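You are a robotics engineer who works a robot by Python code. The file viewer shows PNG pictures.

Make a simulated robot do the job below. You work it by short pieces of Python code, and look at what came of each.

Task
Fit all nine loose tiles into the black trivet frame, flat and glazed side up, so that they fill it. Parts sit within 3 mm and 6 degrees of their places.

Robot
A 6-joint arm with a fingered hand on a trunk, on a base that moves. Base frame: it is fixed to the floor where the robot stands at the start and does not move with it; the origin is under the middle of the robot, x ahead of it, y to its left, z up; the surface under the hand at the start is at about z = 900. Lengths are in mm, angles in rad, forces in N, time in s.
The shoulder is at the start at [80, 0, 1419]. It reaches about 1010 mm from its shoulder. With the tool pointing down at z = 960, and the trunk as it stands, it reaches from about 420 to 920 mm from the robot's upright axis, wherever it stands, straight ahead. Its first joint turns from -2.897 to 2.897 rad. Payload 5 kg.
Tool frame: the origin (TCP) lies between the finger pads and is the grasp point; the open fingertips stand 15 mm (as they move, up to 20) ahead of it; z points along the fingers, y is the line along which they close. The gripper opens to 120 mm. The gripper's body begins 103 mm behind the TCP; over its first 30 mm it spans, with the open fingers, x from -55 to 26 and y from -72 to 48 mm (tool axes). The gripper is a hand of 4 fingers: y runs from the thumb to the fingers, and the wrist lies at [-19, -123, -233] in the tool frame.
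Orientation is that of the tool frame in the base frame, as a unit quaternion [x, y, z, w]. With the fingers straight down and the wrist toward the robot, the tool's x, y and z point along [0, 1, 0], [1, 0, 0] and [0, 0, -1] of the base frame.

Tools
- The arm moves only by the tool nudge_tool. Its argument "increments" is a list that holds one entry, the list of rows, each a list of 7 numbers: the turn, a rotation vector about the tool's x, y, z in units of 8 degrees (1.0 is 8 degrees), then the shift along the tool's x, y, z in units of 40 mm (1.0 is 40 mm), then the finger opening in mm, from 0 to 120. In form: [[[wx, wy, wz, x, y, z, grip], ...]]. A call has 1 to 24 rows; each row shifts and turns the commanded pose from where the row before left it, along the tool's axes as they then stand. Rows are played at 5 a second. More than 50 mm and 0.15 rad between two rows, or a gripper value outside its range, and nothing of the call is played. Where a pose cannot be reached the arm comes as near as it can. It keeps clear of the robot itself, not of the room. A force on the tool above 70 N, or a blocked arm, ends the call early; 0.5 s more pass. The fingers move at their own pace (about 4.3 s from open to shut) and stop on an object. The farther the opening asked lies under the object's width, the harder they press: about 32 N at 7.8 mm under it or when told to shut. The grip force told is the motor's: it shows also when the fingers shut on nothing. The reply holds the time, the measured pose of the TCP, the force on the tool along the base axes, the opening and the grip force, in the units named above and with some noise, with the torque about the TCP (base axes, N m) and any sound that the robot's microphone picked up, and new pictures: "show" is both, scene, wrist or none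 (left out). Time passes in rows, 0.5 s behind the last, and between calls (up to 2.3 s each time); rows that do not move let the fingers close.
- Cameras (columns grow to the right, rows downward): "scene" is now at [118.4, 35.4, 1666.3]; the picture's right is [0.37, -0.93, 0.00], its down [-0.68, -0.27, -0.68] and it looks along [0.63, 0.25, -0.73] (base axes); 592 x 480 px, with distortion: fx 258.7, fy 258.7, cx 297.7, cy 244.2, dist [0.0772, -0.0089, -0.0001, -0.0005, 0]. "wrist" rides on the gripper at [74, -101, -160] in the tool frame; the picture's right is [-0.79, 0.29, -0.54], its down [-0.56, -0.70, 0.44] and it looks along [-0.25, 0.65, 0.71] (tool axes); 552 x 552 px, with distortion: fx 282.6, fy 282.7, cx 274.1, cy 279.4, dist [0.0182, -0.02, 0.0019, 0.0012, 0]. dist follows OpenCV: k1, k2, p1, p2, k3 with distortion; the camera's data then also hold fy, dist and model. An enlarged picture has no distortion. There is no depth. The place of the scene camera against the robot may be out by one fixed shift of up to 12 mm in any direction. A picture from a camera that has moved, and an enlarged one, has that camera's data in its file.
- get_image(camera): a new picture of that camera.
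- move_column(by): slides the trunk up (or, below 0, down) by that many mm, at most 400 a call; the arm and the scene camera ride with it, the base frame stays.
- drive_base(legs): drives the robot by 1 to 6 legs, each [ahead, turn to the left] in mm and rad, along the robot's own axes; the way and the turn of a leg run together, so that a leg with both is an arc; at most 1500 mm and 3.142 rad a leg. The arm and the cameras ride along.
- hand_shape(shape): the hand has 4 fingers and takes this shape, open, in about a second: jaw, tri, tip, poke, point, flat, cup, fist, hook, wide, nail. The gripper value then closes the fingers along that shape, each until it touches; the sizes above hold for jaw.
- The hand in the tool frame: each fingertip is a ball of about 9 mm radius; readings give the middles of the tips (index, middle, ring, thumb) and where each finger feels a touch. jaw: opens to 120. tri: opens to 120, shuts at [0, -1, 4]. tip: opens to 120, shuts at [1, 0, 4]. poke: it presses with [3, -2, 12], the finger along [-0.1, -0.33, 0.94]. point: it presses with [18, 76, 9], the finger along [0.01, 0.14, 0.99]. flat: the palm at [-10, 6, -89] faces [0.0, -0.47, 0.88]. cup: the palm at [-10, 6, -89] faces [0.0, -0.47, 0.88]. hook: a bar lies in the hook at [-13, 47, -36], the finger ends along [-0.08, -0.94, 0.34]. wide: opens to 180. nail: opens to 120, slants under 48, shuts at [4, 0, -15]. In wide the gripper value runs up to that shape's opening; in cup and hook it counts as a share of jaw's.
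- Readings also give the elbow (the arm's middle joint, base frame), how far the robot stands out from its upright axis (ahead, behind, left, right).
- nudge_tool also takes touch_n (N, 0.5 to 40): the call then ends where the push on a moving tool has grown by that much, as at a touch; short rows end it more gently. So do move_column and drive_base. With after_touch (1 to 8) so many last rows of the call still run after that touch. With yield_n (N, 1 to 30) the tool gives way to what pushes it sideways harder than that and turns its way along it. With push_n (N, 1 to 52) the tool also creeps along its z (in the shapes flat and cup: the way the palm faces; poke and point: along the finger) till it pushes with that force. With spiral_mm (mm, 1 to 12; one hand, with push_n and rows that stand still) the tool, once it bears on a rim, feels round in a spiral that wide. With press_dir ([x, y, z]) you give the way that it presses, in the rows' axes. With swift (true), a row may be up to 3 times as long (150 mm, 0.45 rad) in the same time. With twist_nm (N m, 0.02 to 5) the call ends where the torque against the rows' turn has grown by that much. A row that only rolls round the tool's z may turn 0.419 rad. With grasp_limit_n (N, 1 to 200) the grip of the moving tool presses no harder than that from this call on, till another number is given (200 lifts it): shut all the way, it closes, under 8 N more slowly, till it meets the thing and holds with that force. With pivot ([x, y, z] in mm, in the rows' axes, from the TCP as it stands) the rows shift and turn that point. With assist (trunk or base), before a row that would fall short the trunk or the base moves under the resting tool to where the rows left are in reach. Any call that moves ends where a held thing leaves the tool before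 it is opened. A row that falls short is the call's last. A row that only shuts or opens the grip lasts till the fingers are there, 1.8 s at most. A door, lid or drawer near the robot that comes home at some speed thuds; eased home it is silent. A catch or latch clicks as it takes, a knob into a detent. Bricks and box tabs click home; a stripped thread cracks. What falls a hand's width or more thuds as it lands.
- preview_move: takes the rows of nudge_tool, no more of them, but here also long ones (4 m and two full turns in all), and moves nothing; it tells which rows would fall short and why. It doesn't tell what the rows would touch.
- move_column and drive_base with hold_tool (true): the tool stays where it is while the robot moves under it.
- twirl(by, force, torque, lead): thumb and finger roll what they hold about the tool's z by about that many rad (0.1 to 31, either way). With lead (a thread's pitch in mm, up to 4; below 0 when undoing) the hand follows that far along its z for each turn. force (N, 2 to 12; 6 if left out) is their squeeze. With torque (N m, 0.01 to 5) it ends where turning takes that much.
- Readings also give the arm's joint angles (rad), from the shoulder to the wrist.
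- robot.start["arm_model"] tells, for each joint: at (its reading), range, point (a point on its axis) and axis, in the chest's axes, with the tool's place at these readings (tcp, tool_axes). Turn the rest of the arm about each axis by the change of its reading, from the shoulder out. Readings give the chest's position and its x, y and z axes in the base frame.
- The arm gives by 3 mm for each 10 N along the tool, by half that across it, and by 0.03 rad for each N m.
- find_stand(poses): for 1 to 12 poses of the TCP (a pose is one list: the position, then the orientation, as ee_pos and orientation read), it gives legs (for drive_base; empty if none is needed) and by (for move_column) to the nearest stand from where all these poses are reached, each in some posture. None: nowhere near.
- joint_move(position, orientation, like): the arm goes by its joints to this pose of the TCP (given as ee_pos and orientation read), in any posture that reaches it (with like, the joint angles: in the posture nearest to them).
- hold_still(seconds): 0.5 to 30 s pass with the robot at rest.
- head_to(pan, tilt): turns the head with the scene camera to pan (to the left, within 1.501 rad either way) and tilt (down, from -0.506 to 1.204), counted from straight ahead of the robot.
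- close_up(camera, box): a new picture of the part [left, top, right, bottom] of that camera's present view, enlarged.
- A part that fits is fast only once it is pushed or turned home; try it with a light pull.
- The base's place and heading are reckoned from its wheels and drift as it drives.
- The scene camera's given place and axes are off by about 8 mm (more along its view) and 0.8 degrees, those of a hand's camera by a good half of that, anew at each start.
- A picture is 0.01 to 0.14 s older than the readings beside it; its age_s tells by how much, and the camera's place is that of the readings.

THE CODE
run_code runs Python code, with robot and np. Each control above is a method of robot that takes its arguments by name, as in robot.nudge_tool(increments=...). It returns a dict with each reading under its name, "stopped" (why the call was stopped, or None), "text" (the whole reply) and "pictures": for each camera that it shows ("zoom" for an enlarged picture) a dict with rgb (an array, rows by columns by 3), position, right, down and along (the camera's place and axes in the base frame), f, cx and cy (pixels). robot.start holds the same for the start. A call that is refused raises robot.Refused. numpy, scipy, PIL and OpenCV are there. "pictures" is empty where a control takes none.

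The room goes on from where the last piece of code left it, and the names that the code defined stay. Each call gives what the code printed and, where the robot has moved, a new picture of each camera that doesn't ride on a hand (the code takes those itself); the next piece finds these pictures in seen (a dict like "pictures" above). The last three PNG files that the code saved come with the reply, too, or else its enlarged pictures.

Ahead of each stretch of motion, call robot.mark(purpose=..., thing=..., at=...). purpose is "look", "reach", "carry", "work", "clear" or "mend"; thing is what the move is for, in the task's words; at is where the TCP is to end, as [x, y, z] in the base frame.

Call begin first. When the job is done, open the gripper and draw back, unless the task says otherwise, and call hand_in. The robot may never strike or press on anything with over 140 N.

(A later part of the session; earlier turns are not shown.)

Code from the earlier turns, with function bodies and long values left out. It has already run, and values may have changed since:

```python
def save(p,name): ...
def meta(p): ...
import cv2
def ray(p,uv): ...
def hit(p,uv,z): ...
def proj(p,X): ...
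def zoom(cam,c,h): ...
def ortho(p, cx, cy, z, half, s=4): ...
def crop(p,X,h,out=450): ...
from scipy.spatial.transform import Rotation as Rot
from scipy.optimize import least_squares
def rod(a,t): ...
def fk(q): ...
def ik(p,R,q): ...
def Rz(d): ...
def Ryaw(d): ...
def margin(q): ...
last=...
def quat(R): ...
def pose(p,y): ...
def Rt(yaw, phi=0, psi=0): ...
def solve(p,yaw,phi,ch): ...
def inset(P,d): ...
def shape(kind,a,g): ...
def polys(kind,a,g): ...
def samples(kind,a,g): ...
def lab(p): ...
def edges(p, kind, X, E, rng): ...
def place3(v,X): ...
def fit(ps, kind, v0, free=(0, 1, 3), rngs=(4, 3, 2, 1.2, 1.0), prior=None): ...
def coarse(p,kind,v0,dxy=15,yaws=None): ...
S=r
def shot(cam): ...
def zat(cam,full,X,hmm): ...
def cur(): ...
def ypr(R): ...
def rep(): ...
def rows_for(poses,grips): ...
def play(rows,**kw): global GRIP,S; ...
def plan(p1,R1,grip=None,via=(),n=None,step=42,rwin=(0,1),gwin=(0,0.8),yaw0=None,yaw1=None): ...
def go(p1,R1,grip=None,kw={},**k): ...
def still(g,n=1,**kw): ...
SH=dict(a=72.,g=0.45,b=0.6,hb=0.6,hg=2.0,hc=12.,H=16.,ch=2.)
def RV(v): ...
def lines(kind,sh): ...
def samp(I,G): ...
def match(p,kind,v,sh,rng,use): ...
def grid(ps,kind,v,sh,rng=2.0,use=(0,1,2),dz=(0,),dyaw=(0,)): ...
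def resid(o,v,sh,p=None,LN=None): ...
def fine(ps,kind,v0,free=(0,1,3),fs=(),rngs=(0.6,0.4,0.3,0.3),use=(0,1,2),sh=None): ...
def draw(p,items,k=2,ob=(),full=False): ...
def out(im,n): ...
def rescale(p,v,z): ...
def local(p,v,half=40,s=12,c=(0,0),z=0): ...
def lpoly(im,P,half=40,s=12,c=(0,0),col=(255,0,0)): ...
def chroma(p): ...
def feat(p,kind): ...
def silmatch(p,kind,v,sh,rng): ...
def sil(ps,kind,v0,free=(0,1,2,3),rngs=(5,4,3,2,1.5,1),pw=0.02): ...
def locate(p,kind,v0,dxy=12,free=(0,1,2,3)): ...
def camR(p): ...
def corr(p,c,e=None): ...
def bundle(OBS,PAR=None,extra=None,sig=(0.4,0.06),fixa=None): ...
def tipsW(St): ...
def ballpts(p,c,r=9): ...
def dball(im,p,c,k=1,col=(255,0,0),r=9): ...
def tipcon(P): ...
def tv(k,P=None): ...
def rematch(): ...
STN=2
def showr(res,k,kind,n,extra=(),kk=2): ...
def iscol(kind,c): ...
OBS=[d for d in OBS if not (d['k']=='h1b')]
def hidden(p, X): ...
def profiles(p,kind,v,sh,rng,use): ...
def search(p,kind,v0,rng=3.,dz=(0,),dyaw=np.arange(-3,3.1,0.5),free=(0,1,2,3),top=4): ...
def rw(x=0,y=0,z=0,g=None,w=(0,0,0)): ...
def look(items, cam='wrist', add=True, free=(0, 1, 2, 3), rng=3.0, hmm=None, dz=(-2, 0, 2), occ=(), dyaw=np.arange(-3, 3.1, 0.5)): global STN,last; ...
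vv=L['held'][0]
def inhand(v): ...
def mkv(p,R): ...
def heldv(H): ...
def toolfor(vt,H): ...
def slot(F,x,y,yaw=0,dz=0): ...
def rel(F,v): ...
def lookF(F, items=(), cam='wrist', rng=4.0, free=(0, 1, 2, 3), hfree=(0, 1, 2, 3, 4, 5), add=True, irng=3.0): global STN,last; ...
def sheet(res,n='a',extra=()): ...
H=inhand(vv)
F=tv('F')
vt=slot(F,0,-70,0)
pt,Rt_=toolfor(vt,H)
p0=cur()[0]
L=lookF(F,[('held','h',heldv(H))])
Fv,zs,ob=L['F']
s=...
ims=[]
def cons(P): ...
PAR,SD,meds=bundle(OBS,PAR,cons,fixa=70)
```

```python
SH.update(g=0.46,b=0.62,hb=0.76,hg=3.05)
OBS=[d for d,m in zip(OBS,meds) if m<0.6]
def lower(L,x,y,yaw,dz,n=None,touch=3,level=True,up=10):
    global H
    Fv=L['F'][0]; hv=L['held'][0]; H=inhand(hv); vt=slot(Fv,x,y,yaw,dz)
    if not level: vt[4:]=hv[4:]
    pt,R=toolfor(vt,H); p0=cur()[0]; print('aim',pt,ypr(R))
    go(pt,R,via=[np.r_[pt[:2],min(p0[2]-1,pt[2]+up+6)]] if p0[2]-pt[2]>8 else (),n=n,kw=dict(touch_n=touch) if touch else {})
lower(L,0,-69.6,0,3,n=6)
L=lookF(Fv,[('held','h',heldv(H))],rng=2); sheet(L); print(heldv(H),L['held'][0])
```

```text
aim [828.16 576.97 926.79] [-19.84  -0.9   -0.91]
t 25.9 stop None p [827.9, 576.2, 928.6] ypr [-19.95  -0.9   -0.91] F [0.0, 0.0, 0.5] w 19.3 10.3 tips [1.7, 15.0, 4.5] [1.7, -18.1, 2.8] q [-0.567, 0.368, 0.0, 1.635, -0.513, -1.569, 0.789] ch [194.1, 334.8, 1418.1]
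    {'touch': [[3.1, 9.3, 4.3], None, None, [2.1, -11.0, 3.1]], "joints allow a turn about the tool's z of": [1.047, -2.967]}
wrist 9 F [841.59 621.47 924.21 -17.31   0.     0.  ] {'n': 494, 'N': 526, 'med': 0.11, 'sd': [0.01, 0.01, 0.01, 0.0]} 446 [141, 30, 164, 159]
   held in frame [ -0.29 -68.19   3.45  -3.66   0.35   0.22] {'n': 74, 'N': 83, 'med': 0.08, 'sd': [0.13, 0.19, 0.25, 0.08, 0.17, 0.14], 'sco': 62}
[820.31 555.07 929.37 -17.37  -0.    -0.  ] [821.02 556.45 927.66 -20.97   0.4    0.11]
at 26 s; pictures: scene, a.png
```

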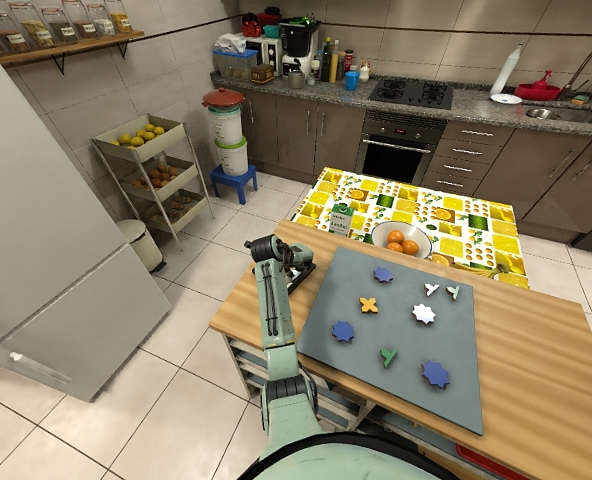

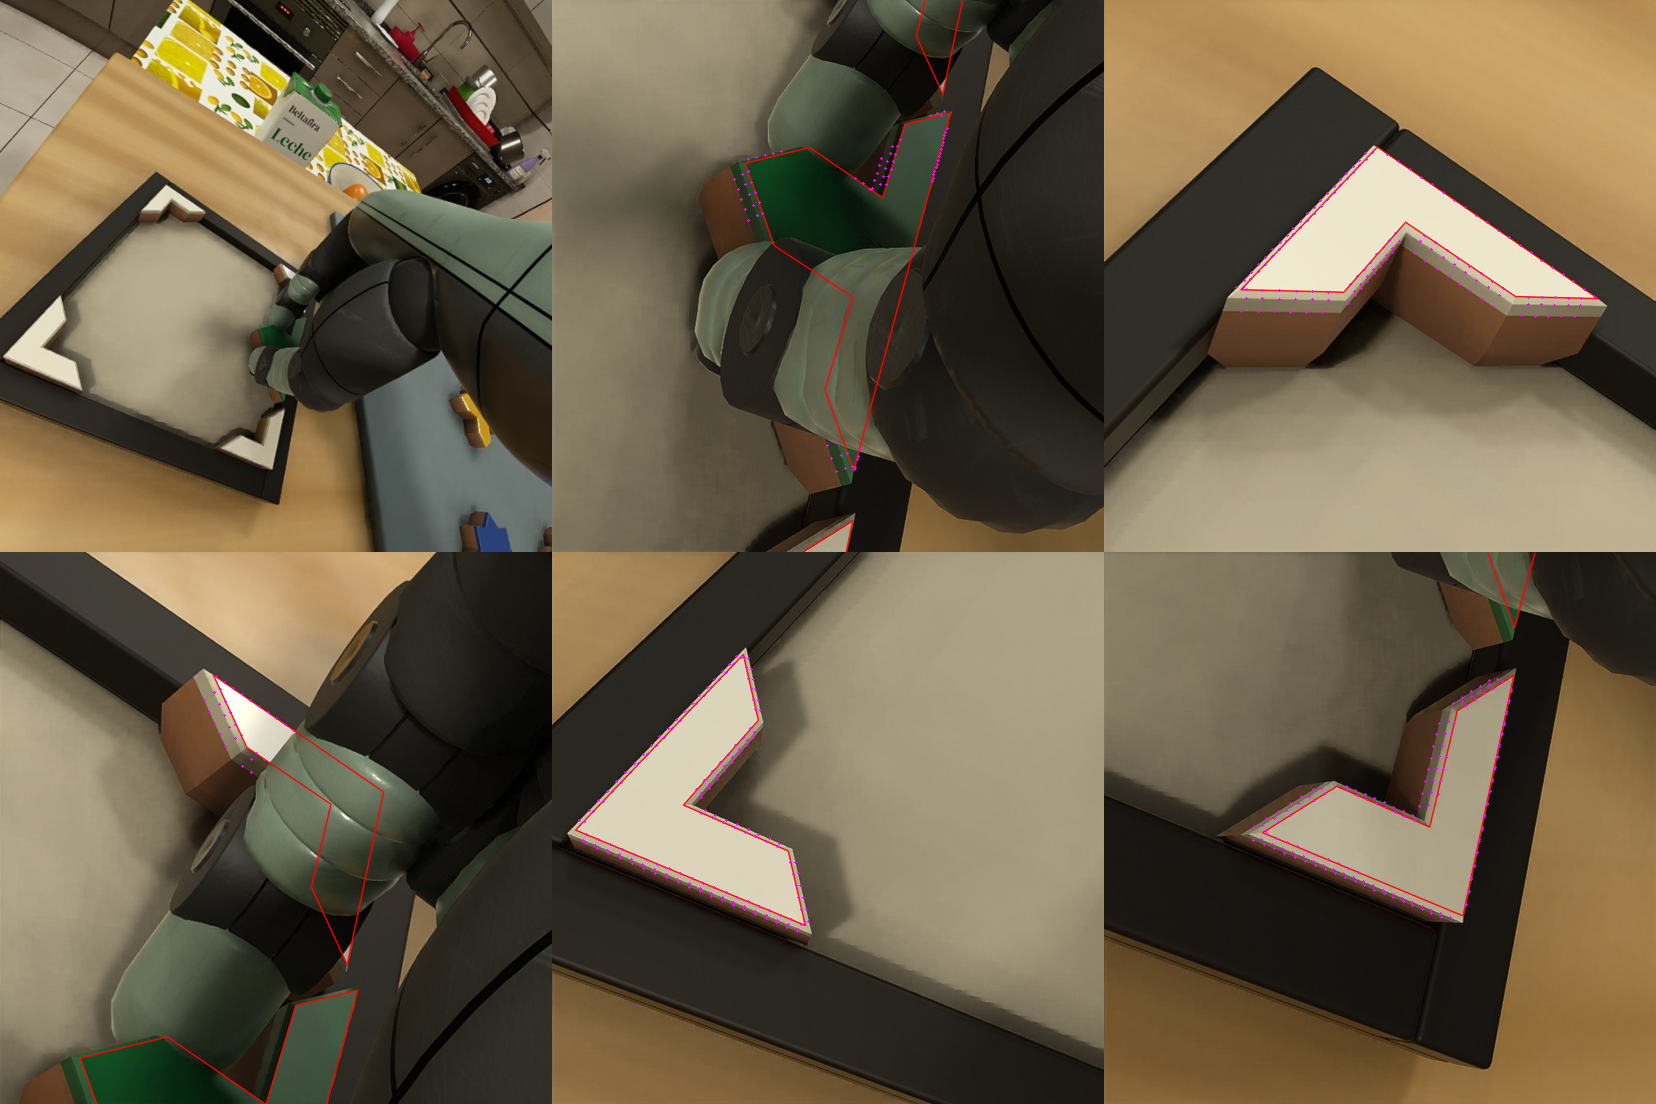

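```python
Fv=L['F'][0]
lower(L,0,-70.8,0,0.3,n=4)
L=lookF(Fv,[('held','h',heldv(H))],rng=2); sheet(L); print(heldv(H),L['held'][0])
```

```text
aim [826.12 574.03 925.32] [-16.29  -1.14  -1.25]
t 27.0 stop None p [828.0, 575.2, 925.8] ypr [-16.58  -1.08  -1.23] F [0.5, 0.7, 1.2] w 16.4 9.6 tips [1.7, 15.0, 4.5] [1.3, -18.7, 3.2] q [-0.559, 0.349, 0.0, 1.655, -0.494, -1.539, 0.733] ch [194.1, 335.0, 1418.1]
    {'touch': [[1.8, 8.5, 3.7], None, None, [1.0, -11.2, 3.8]], "joints allow a turn about the tool's z of": [1.047, -2.967]}
wrist 10 F [840.62 622.87 925.19 -17.09   0.     0.  ] {'n': 472, 'N': 499, 'med': 0.1, 'sd': [0.01, 0.01, 0.01, 0.0]} 424 [138, 29, 163, 142]
   held in frame [ -0.4  -70.74   0.27   0.06  -0.53  -0.6 ] {'n': 74, 'N': 88, 'med': 0.08, 'sd': [0.19, 0.24, 0.33, 0.07, 0.22, 0.12], 'sco': 62}
[822.3  555.07 924.98 -17.6    0.04   0.05] [819.44 555.38 925.46 -17.04  -0.68  -0.42]
at 27 s; pictures: scene, a.png
```

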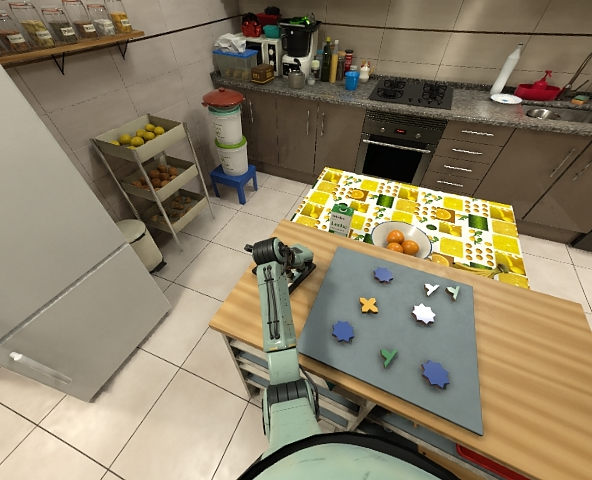

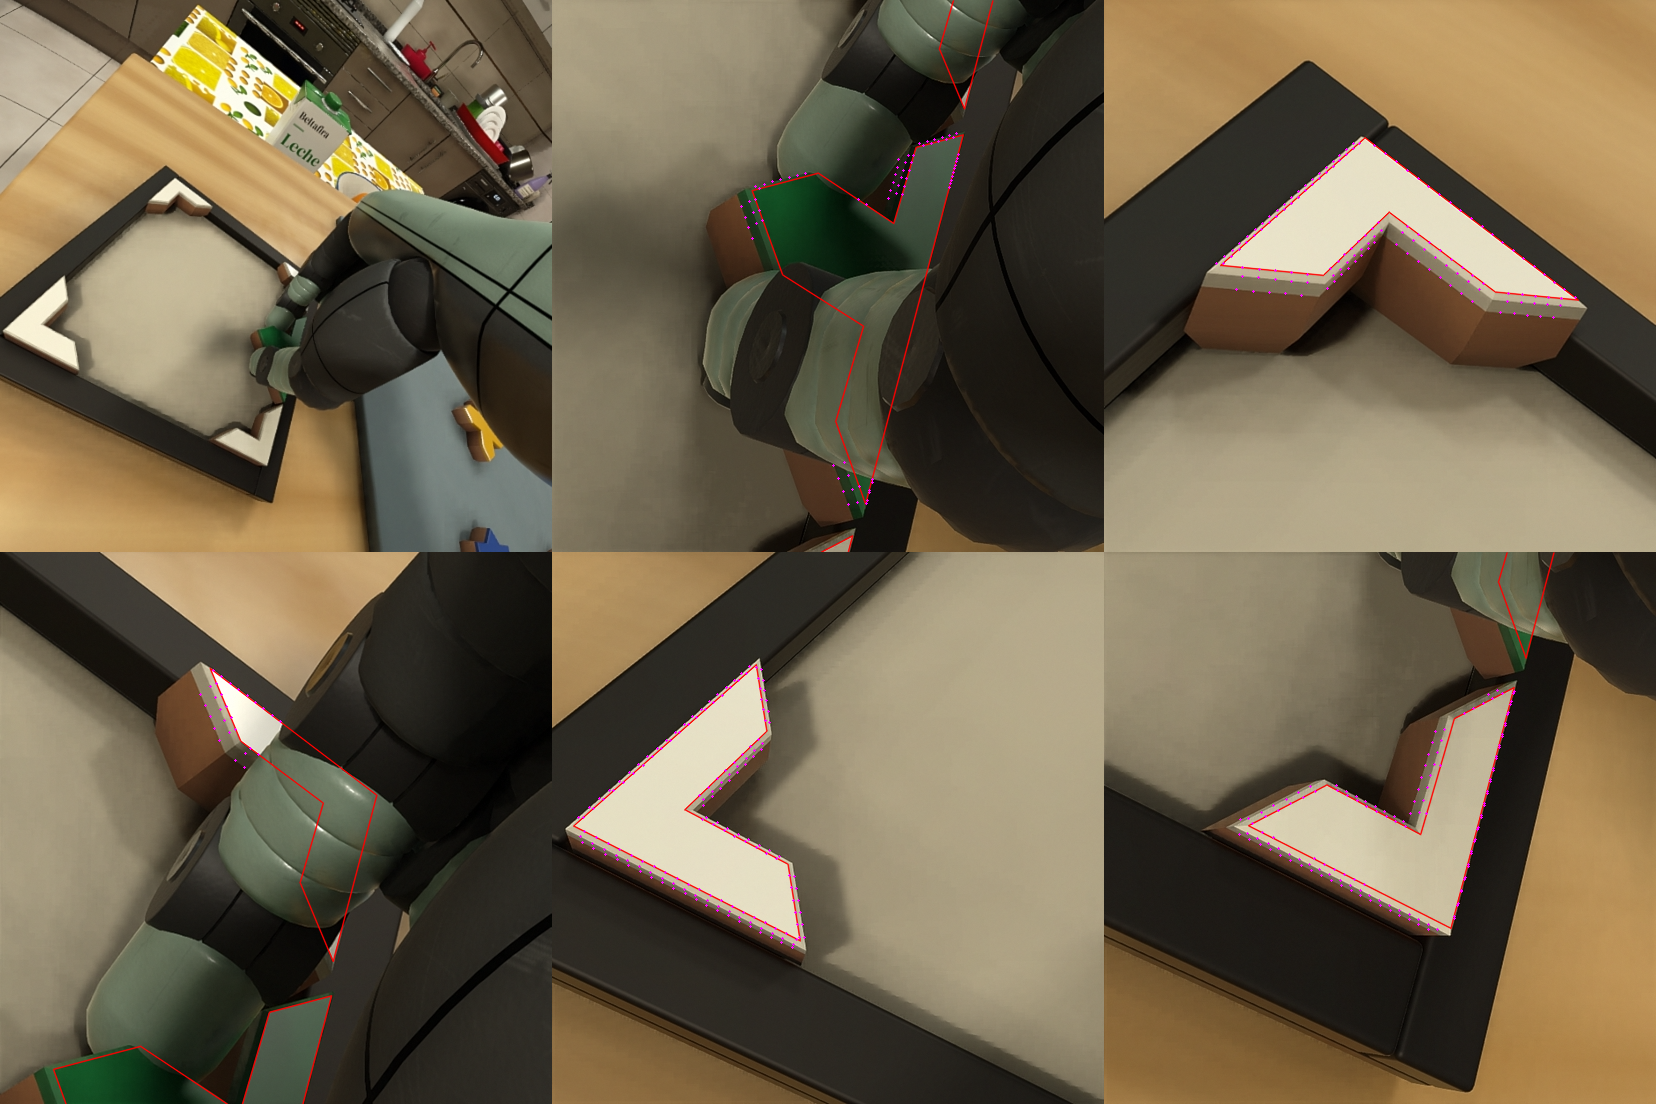

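```python
Fv=L['F'][0]; p0=cur()[0]
robot.mark(purpose='clear',thing='half-cross tile',at=(p0+[0,0,25]).tolist())
play([rw(g=28),rw(2,0,-1,33),rw(3,0,-7,36),rw(1,0,-17,38)])
L=lookF(Fv,[('R','h',slot(Fv,0,-70.7,0))],rng=2.5); sheet(L)
PL={'R':rel(L['F'][0],L['R'][0])}
```

```text
t 29.1 stop None p [828.9, 580.5, 951.1] ypr [-16.58  -1.08  -1.23] F [-0.3, -0.7, 0.8] w 37.6 0.1 tips [0.3, 28.2, 4.8] [-0.4, -29.3, 3.3] q [-0.567, 0.377, 0.0, 1.686, -0.497, -1.595, 0.71] ch [194.0, 334.7, 1418.0]
    {"joints allow a turn about the tool's z of": [0.873, -3.142]}
wrist 11 F [841.62 621.01 925.07 -17.38   0.     0.  ] {'n': 477, 'N': 501, 'med': 0.16, 'sd': [0.01, 0.01, 0.01, 0.0]} 385 [135, 37, 164, 141]
   R in frame [ -0.5  -70.82   0.     0.01   0.     0.  ] {'n': 84, 'N': 99, 'med': 0.08, 'sd': [0.02, 0.02, 0.05], 'sco': 72}
at 29 s; pictures: scene, a.png
```

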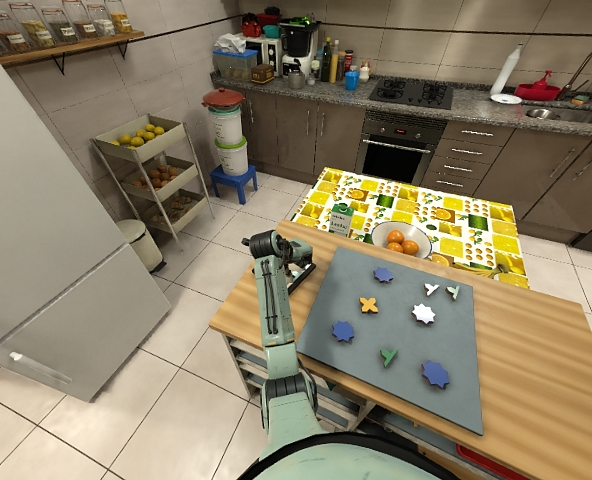

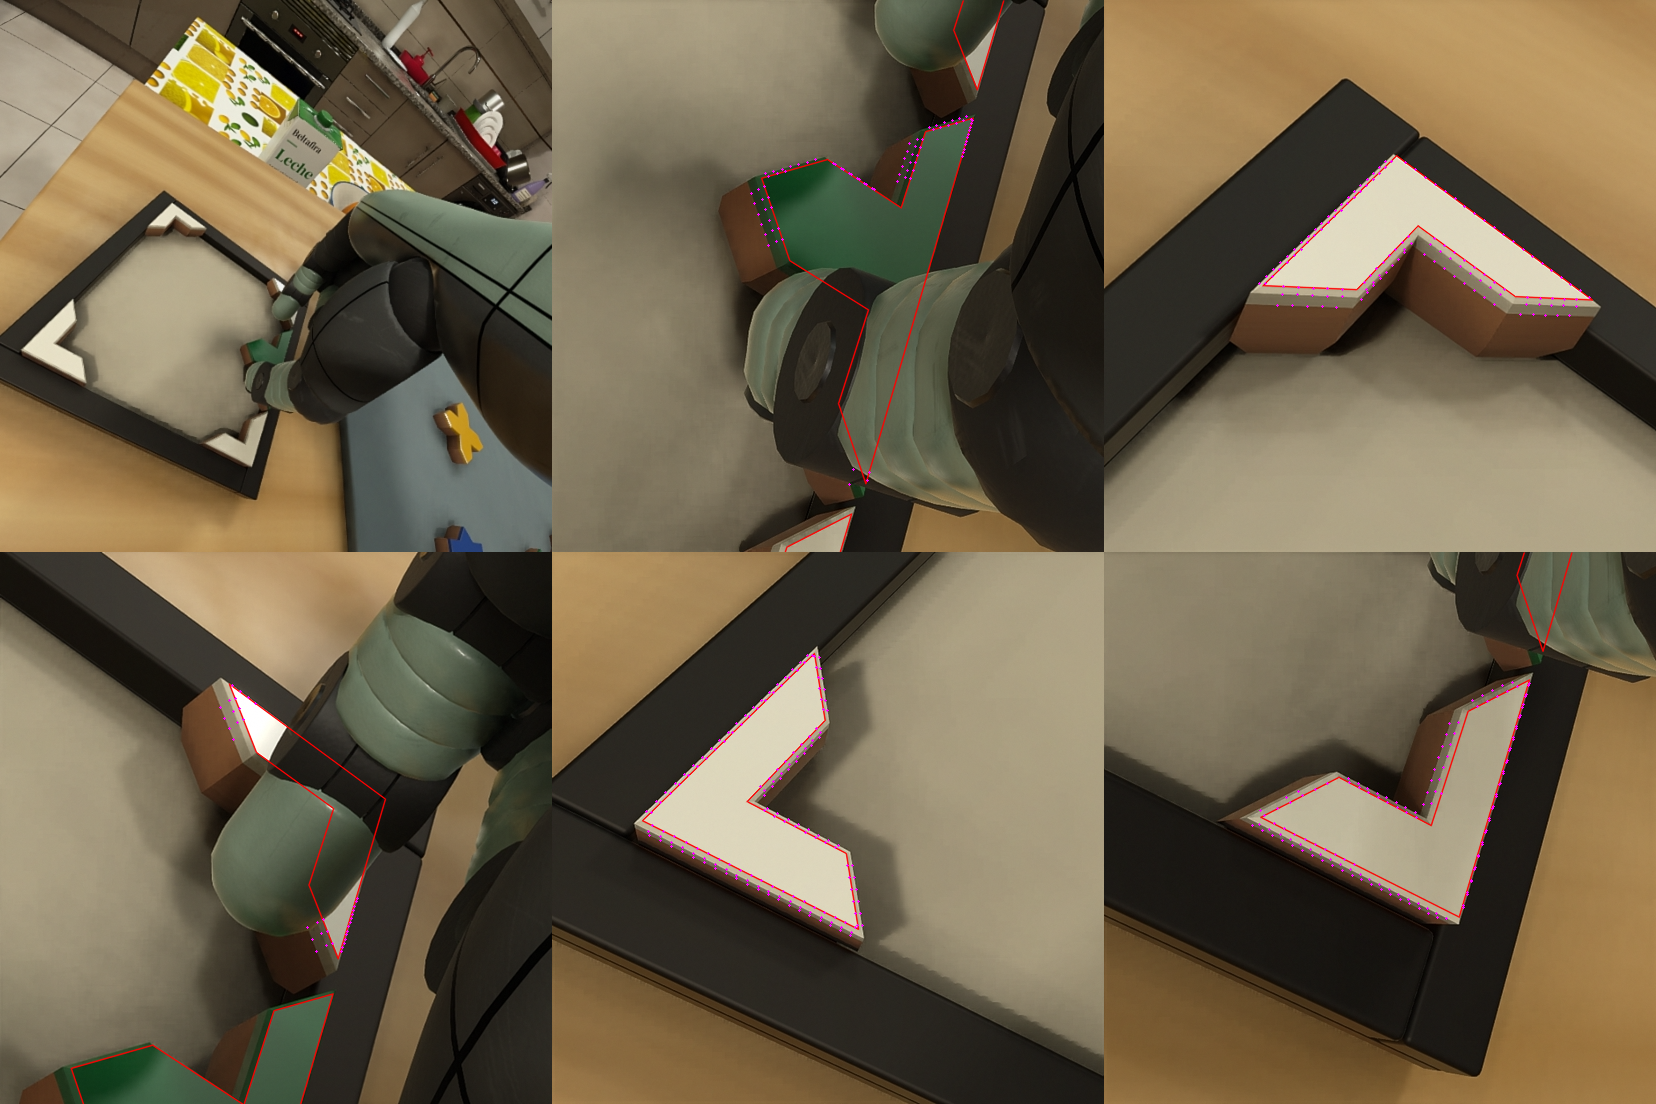

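```python
F=tv('F'); v=tv('h4'); gp=v[:3]+Rz(v[3])@[1.5,20.7,0.8]
robot.mark(purpose='reach',thing='half-cross tile',at=gp.tolist())
hp=v[:3]+Rz(v[3])@[1,29,30]; p0=cur()[0]
go(hp,Ryaw(v[3]),38,via=[(p0+hp)/2+[0,0,45]])
L=look([('h4','h',v)],rng=6,dz=(-3,-1.5,0,1.5,3)); showr(L,'h4','h','a',kk=1)
vv=L['h4'][0]; print('tips in tile frame',(tipsW(S)-vv[:3])@RV(vv))
```

```text
t 31.9 stop None p [670.8, 250.2, 958.8] ypr [-23.41  -0.06   0.1 ] F [-1.2, -0.1, 0.9] w 37.7 0.1 tips [0.3, 28.2, 4.8] [-0.4, -29.3, 3.3] q [0.187, -0.119, 0.0, 2.365, -0.126, -1.613, 0.168] ch [194.0, 334.6, 1418.1]
    {"joints allow a turn about the tool's z of": [0.873, -1.222]}
wrist 12 h4 [658.35 223.92 928.25 -23.52   0.     0.  ] {'n': 83, 'N': 99, 'med': 0.08, 'sd': [0.07, 0.13, 0.22, 0.04], 'sco': 66}
tips in tile frame [[ 29.13  29.43  25.78]
 [-28.37  28.62  27.22]]
at 32 s; pictures: scene, a.png
```

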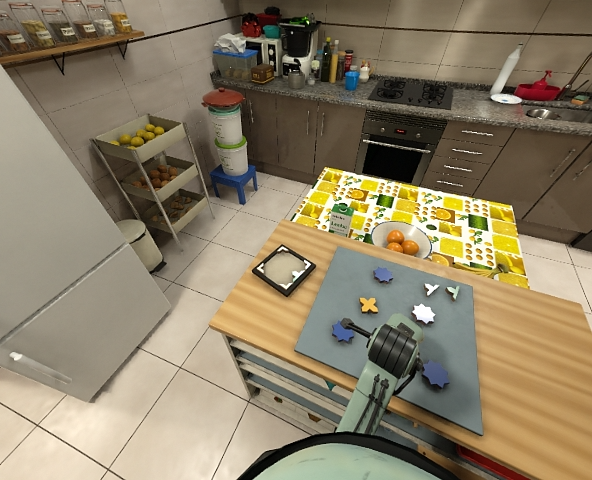

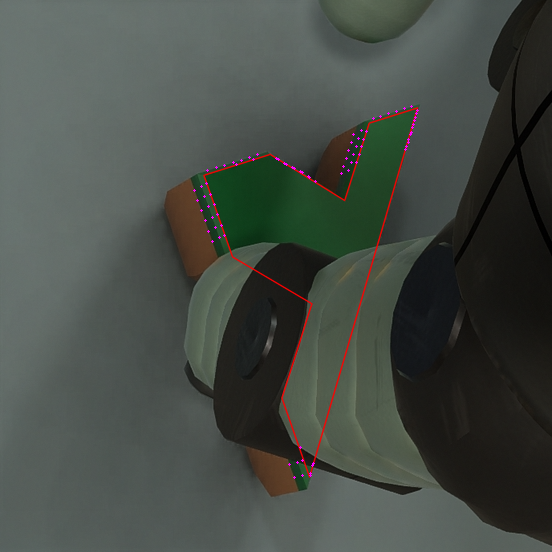

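```python
def W(v,q): return v[:3]+Rz(v[3])@np.array(q,float)
gp=W(vv,[1.3,20.3,1.0])
go(gp,Ryaw(vv[3]),34,via=[W(vv,[1.3,27,2])],n=5,kw=dict(touch_n=3))
L=look([('h4','h',vv)],rng=3); vv=L['h4'][0]; tt=(tipsW(S)-vv[:3])@RV(vv); print('tips in tile frame',tt)
if not S['stopped'] and abs(tt[:,1].mean()-20.8)<1.6 and abs(tt[:,0].mean())<2.5 and -6<tt[:,2].mean()<-1.8:
    play([rw(g=24),rw(g=0),rw(g=0)],grasp_limit_n=10)
    L=look([('held','h',vv)],free=(0,1,2,3,4,5),dyaw=np.arange(-4,4.1,.5)); showr(L,'held','h','a',kk=1)
    vv=L['held'][0]; print('tips in tile frame',(tipsW(S)-vv[:3])@RV(vv))
else: showr(L,'h4','h','a',kk=1)
```

```text
t 33.7 stop None p [667.0, 242.6, 928.7] ypr [-23.41  -0.06   0.1 ] F [-0.3, 0.3, -0.7] w 35.5 0.0 tips [1.0, 26.0, 4.9] [-1.0, -26.6, 2.7] q [0.22, -0.164, 0.0, 2.307, -0.108, -1.506, 0.154] ch [194.0, 334.6, 1418.1]
    {"joints allow a turn about the tool's z of": [1.047, -1.396]}
wrist 13 h4 [658.66 223.11 928.84 -21.8    0.     0.  ] {'n': 93, 'N': 107, 'med': 0.11, 'sd': [0.06, 0.1, 0.16, 0.07], 'sco': 78}
tips in tile frame [[ 26.53  21.47  -5.01]
 [-26.11  20.95  -2.87]]
t 35.8 stop None p [667.1, 242.7, 928.7] ypr [-23.41   0.     0.  ] F [-0.1, -0.4, 0.7] w 18.3 9.8 tips [2.2, 17.7, 3.4] [0.5, -17.3, 3.3] q [0.218, -0.164, 0.0, 2.307, -0.11, -1.506, 0.154] ch [194.1, 334.6, 1418.1]
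    {'mean force': [0.06, -0.09, 0.05], 'touch': [[2.6, 10.3, 4.2], None, None, [0.3, -8.6, 2.5]], "joints allow a turn about the tool's z of": [1.047, -1.396]}
wrist 14 held [660.9  221.42 928.73 -20.98   1.51  -0.41] {'n': 65, 'N': 78, 'med': 0.05, 'sd': [0.17, 0.26, 0.35, 0.09, 0.21, 0.15], 'sco': 60}
tips in tile frame [[ 15.96  23.43  -4.02]
 [-19.08  23.22  -4.01]]
at 36 s; pictures: scene, a.png
```

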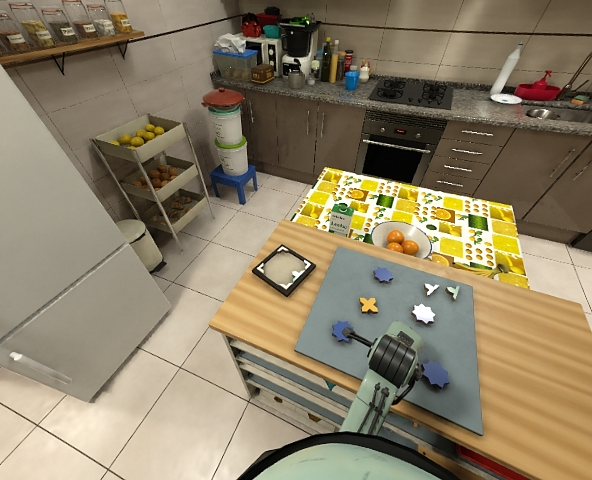

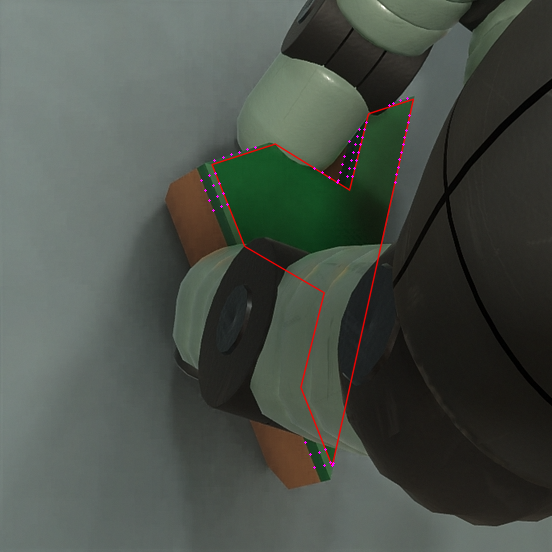

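```python
def carry(vv,x,y,yaw,thing,hover=24,kind='h',**k):
    global H
    H=inhand(vv); vt=slot(F,x,y,yaw); pt,R=toolfor(vt,H); print(pt,ypr(R))
    robot.mark(purpose='carry',thing=thing,at=pt.tolist()); p0=cur()[0]
    go(pt+[0,0,hover],R,via=[p0+[0,0,55],pt+[0,0,60]],step=38,rwin=(0.05,0.92),**k)
def placed(Fv): return [(k,'c' if k=='C' else 's' if k[0]=='S' else 'h',slot(Fv,r[0],r[1],r[3])) for k,r in PL.items()]
carry(vv,69,0,90,'half-cross tile')
L=lookF(F,[('held','h',heldv(H))],rng=6); sheet(L); print(heldv(H),L['held'][0])
```

```text
[886.04 606.66 924.22] [70.27 -0.23 -1.55]
t 39.4 stop None p [886.1, 606.9, 947.7] ypr [70.42  0.09 -1.53] F [0.2, 0.5, 0.1] w 18.3 10.1 tips [2.2, 17.7, 3.4] [0.5, -17.3, 3.3] q [-0.262, 0.62, 0.0, 1.276, 0.506, -1.489, -0.916] ch [194.3, 334.5, 1418.1]
    {'touch': [[0.2, 9.7, 4.8], None, None, [-0.3, -8.8, 3.5]], "joints allow a turn about the tool's z of": [2.793, -0.873]}
wrist 15 F [843.47 622.54 925.77 -17.24   0.     0.  ] {'n': 475, 'N': 502, 'med': 0.22, 'sd': [0.01, 0.01, 0.02, 0.0]} 356 [34, 164, 133, 144]
   held in frame [67.67 -2.57 22.44 89.41 -0.18  0.33] {'n': 63, 'N': 86, 'med': 0.07, 'sd': [0.24, 0.18, 0.32, 0.08, 0.14, 0.21], 'sco': 54}
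[907.73 602.14 948.31  72.84  -0.29   0.13] [907.34 600.02 948.21  72.17  -0.08   0.37]
at 39 s; pictures: scene, a.png
```

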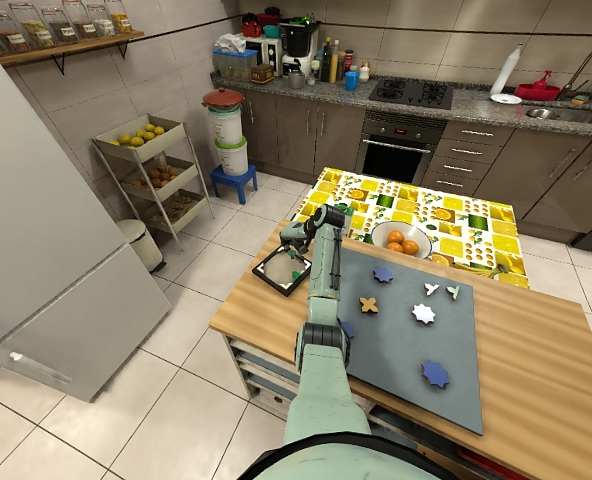

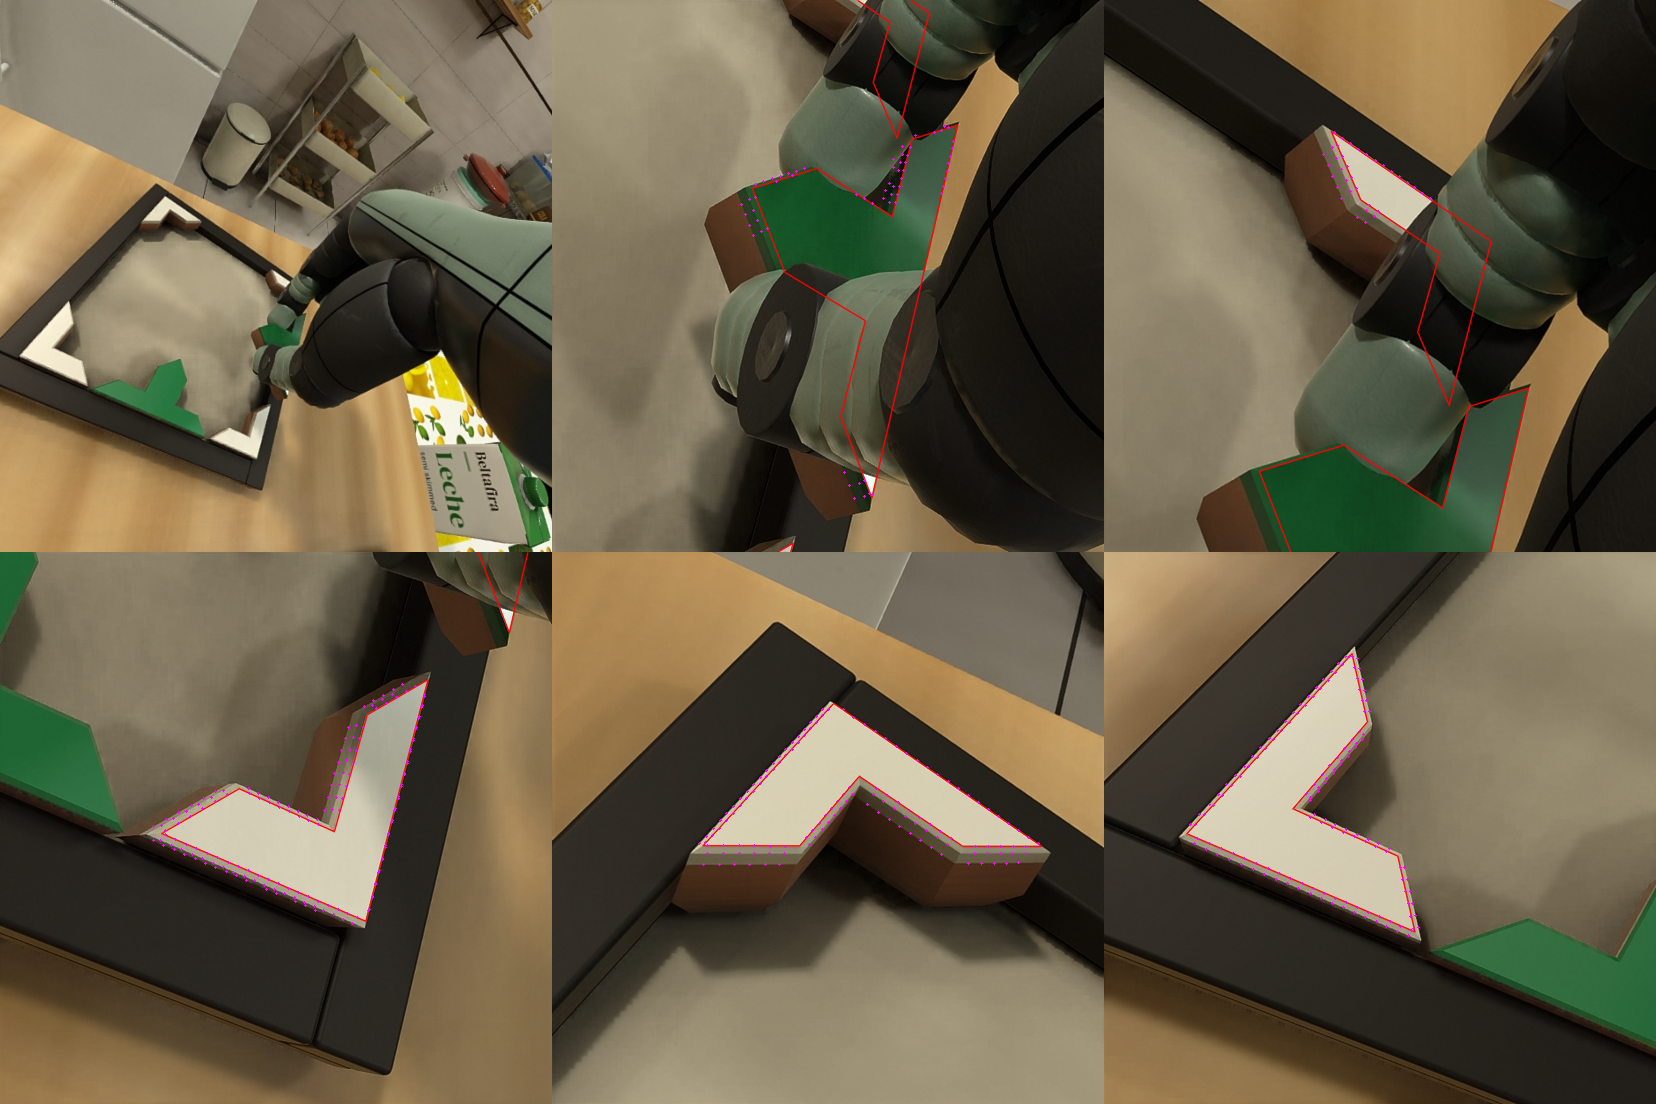

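```python
Fv=L['F'][0]
lower(L,69.8,0,90,3,n=6)
L=lookF(Fv,[('held','h',heldv(H))],rng=3,free=(0,1,2,3,4,5)); sheet(L); print(heldv(H),L['held'][0])
```

```text
aim [888.83 608.51 928.13] [71.   -0.11 -1.85]
t 40.9 stop None p [889.0, 608.1, 926.3] ypr [70.66 -0.31 -1.81] F [0.1, -0.2, -0.6] w 18.3 9.8 tips [2.2, 17.7, 3.4] [0.5, -17.3, 3.3] q [-0.26, 0.613, 0.0, 1.227, 0.515, -1.435, -0.955] ch [194.2, 334.8, 1418.1]
    {'touch': [[0.9, 10.1, 3.4], None, None, [0.5, -9.2, 3.5]], "joints allow a turn about the tool's z of": [2.618, -0.698]}
wrist 16 F [842.22 623.74 924.61 -17.25   0.01  -0.08] {'n': 508, 'N': 510, 'med': 0.13, 'sd': [0.01, 0.01, 0.01, 0.0, 0.01, 0.01]} 460 [34, 169, 141, 164]
   held in frame [69.56 -0.32  2.47 89.76  0.26 -0.26] {'n': 71, 'N': 80, 'med': 0.12, 'sd': [0.24, 0.18, 0.31, 0.09, 0.15, 0.22], 'sco': 59}
[910.26 601.31 926.93  72.42   0.2   -0.02] [908.55 602.81 927.18  72.51   0.18  -0.4 ]
at 41 s; pictures: scene, a.png
```

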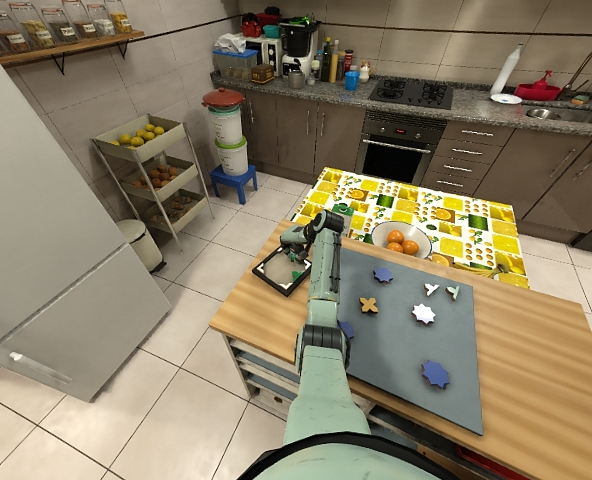

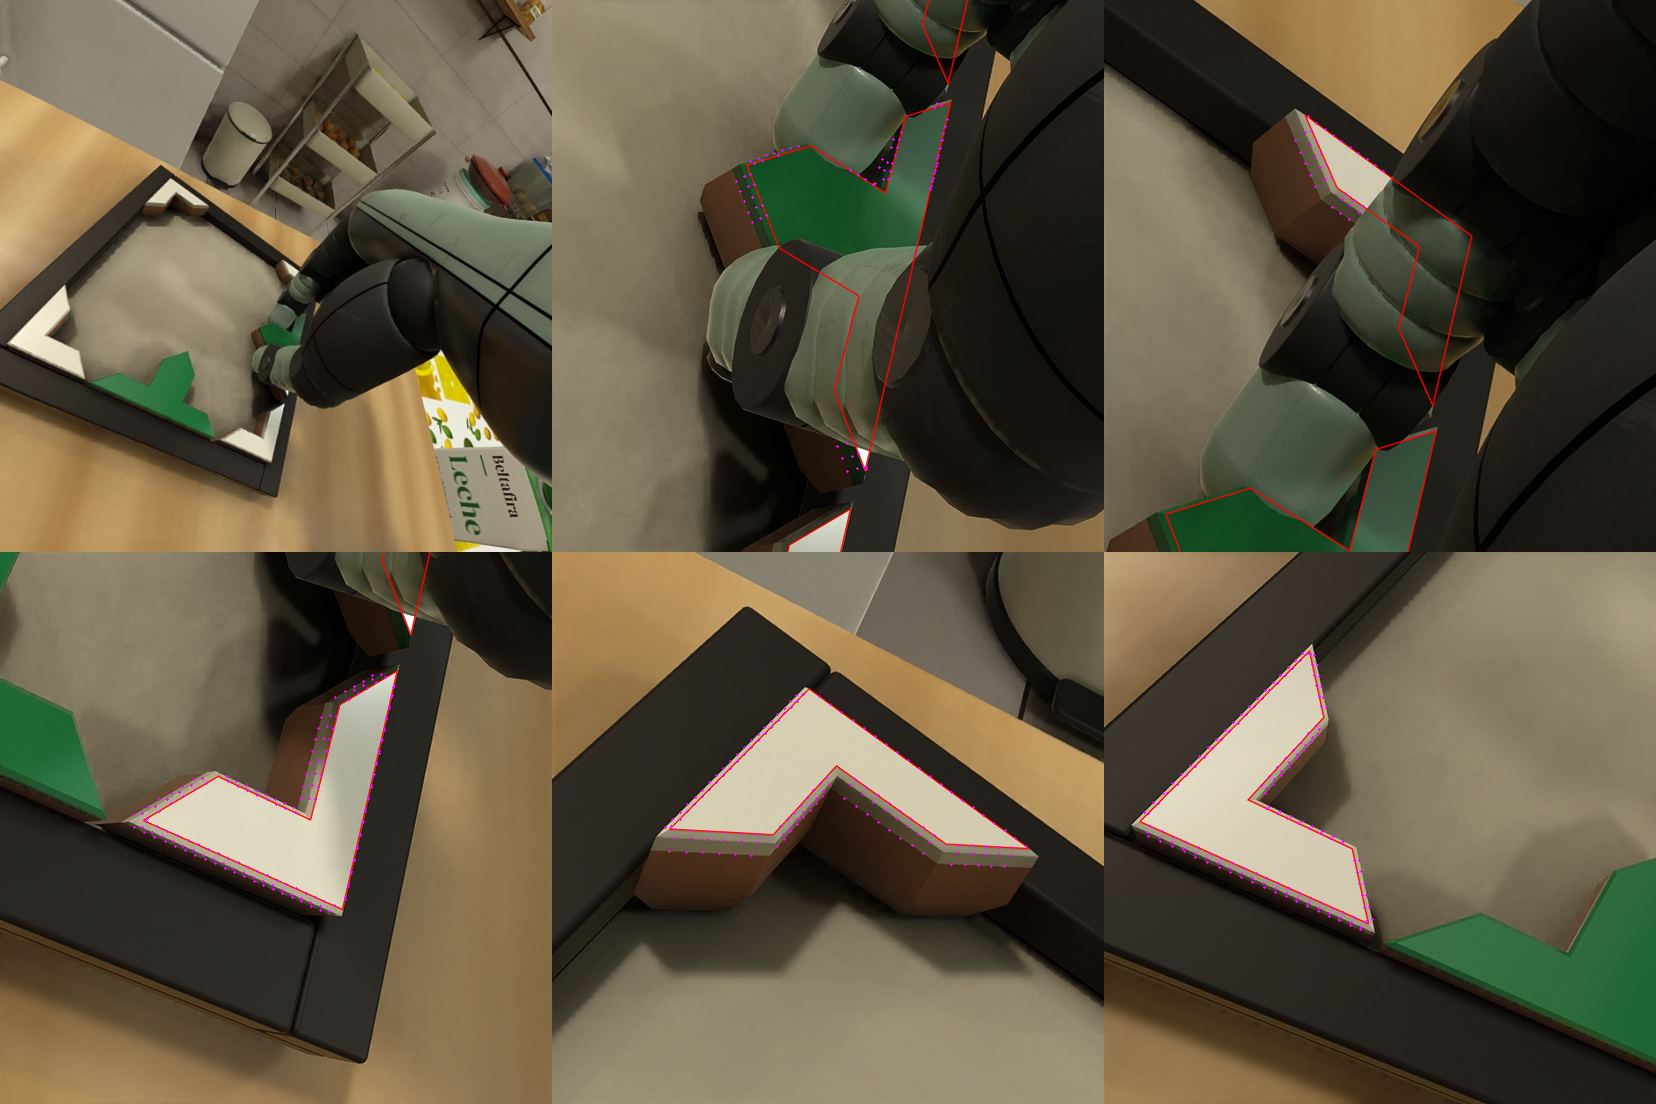

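```python
F6=(0,1,2,3,4,5)
Fv=L['F'][0]
lower(L,70.9,0,90,0.2,n=3,level=False)
L=lookF(Fv,[('held','h',heldv(H))],rng=3,free=F6); r_=rel(L['F'][0],L['held'][0])
if abs(r_[0]-70.7)<0.7 and abs(r_[1])<0.7 and abs(r_[3]-90)<0.8 and r_[2]<1.5:
    Fv=L['F'][0]; robot.mark(purpose='clear',thing='half-cross tile',at=(cur()[0]+[0,0,25]).tolist())
    play([rw(g=28),rw(2,0,-1,33),rw(3,0,-7,36),rw(1,0,-17,36)])
    PL['Fa']=r_; L=lookF(Fv,placed(Fv),rng=2.5,free=F6)
    for k in PL: PL[k]=rel(L['F'][0],L[k][0])
sheet(L)
```

```text
aim [890.35 607.93 924.03] [70.9  -0.31 -1.81]
t 41.7 stop None p [891.4, 608.4, 925.7] ypr [71.   -0.3  -1.81] F [0.0, -0.2, 0.6] w 18.3 9.9 tips [2.2, 17.7, 3.4] [0.5, -17.3, 3.3] q [-0.258, 0.618, 0.0, 1.211, 0.52, -1.429, -0.969] ch [194.1, 334.7, 1418.1]
    {'touch': [[1.2, 10.5, 3.8], None, None, [-0.6, -9.7, 2.4]], "joints allow a turn about the tool's z of": [2.618, -0.698]}
wrist 17 F [842.71 622.93 924.85 -17.11   0.06   0.01] {'n': 508, 'N': 511, 'med': 0.11, 'sd': [0.01, 0.01, 0.01, 0.0, 0.01, 0.01]} 467 [38, 169, 138, 163]
   held in frame [70.85 -0.15  0.37 90.03  0.33 -0.08] {'n': 68, 'N': 80, 'med': 0.11, 'sd': [0.23, 0.17, 0.31, 0.08, 0.14, 0.21], 'sco': 56}
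t 43.8 stop None p [883.4, 610.2, 949.6] ypr [71.23 -0.45 -2.02] F [0.0, 0.1, 1.2] w 38.1 0.0 tips [1.3, 27.0, 4.5] [0.6, -27.8, 3.0] q [-0.267, 0.613, 0.0, 1.292, 0.511, -1.491, -0.925] ch [194.0, 334.7, 1418.0]
    {"joints allow a turn about the tool's z of": [2.793, -0.873]}
wrist 18 F [842.6  624.06 925.25 -17.37   0.07   0.04] {'n': 477, 'N': 505, 'med': 0.12, 'sd': [0.01, 0.01, 0.01, 0.01, 0.01, 0.02]} 411 [37, 161, 133, 146]
   R in frame [ -0.6  -70.83  -0.    -0.02  -0.    -0.  ] {'n': 168, 'N': 253, 'med': 0.28, 'sd': [0.02, 0.01, 0.03], 'sco': 127}
   Fa in frame [70.79 -0.2  -0.   90.05 -0.   -0.  ] {'n': 100, 'N': 112, 'med': 0.12, 'sd': [0.02, 0.02, 0.05], 'sco': 83}
at 44 s; pictures: scene, a.png
```

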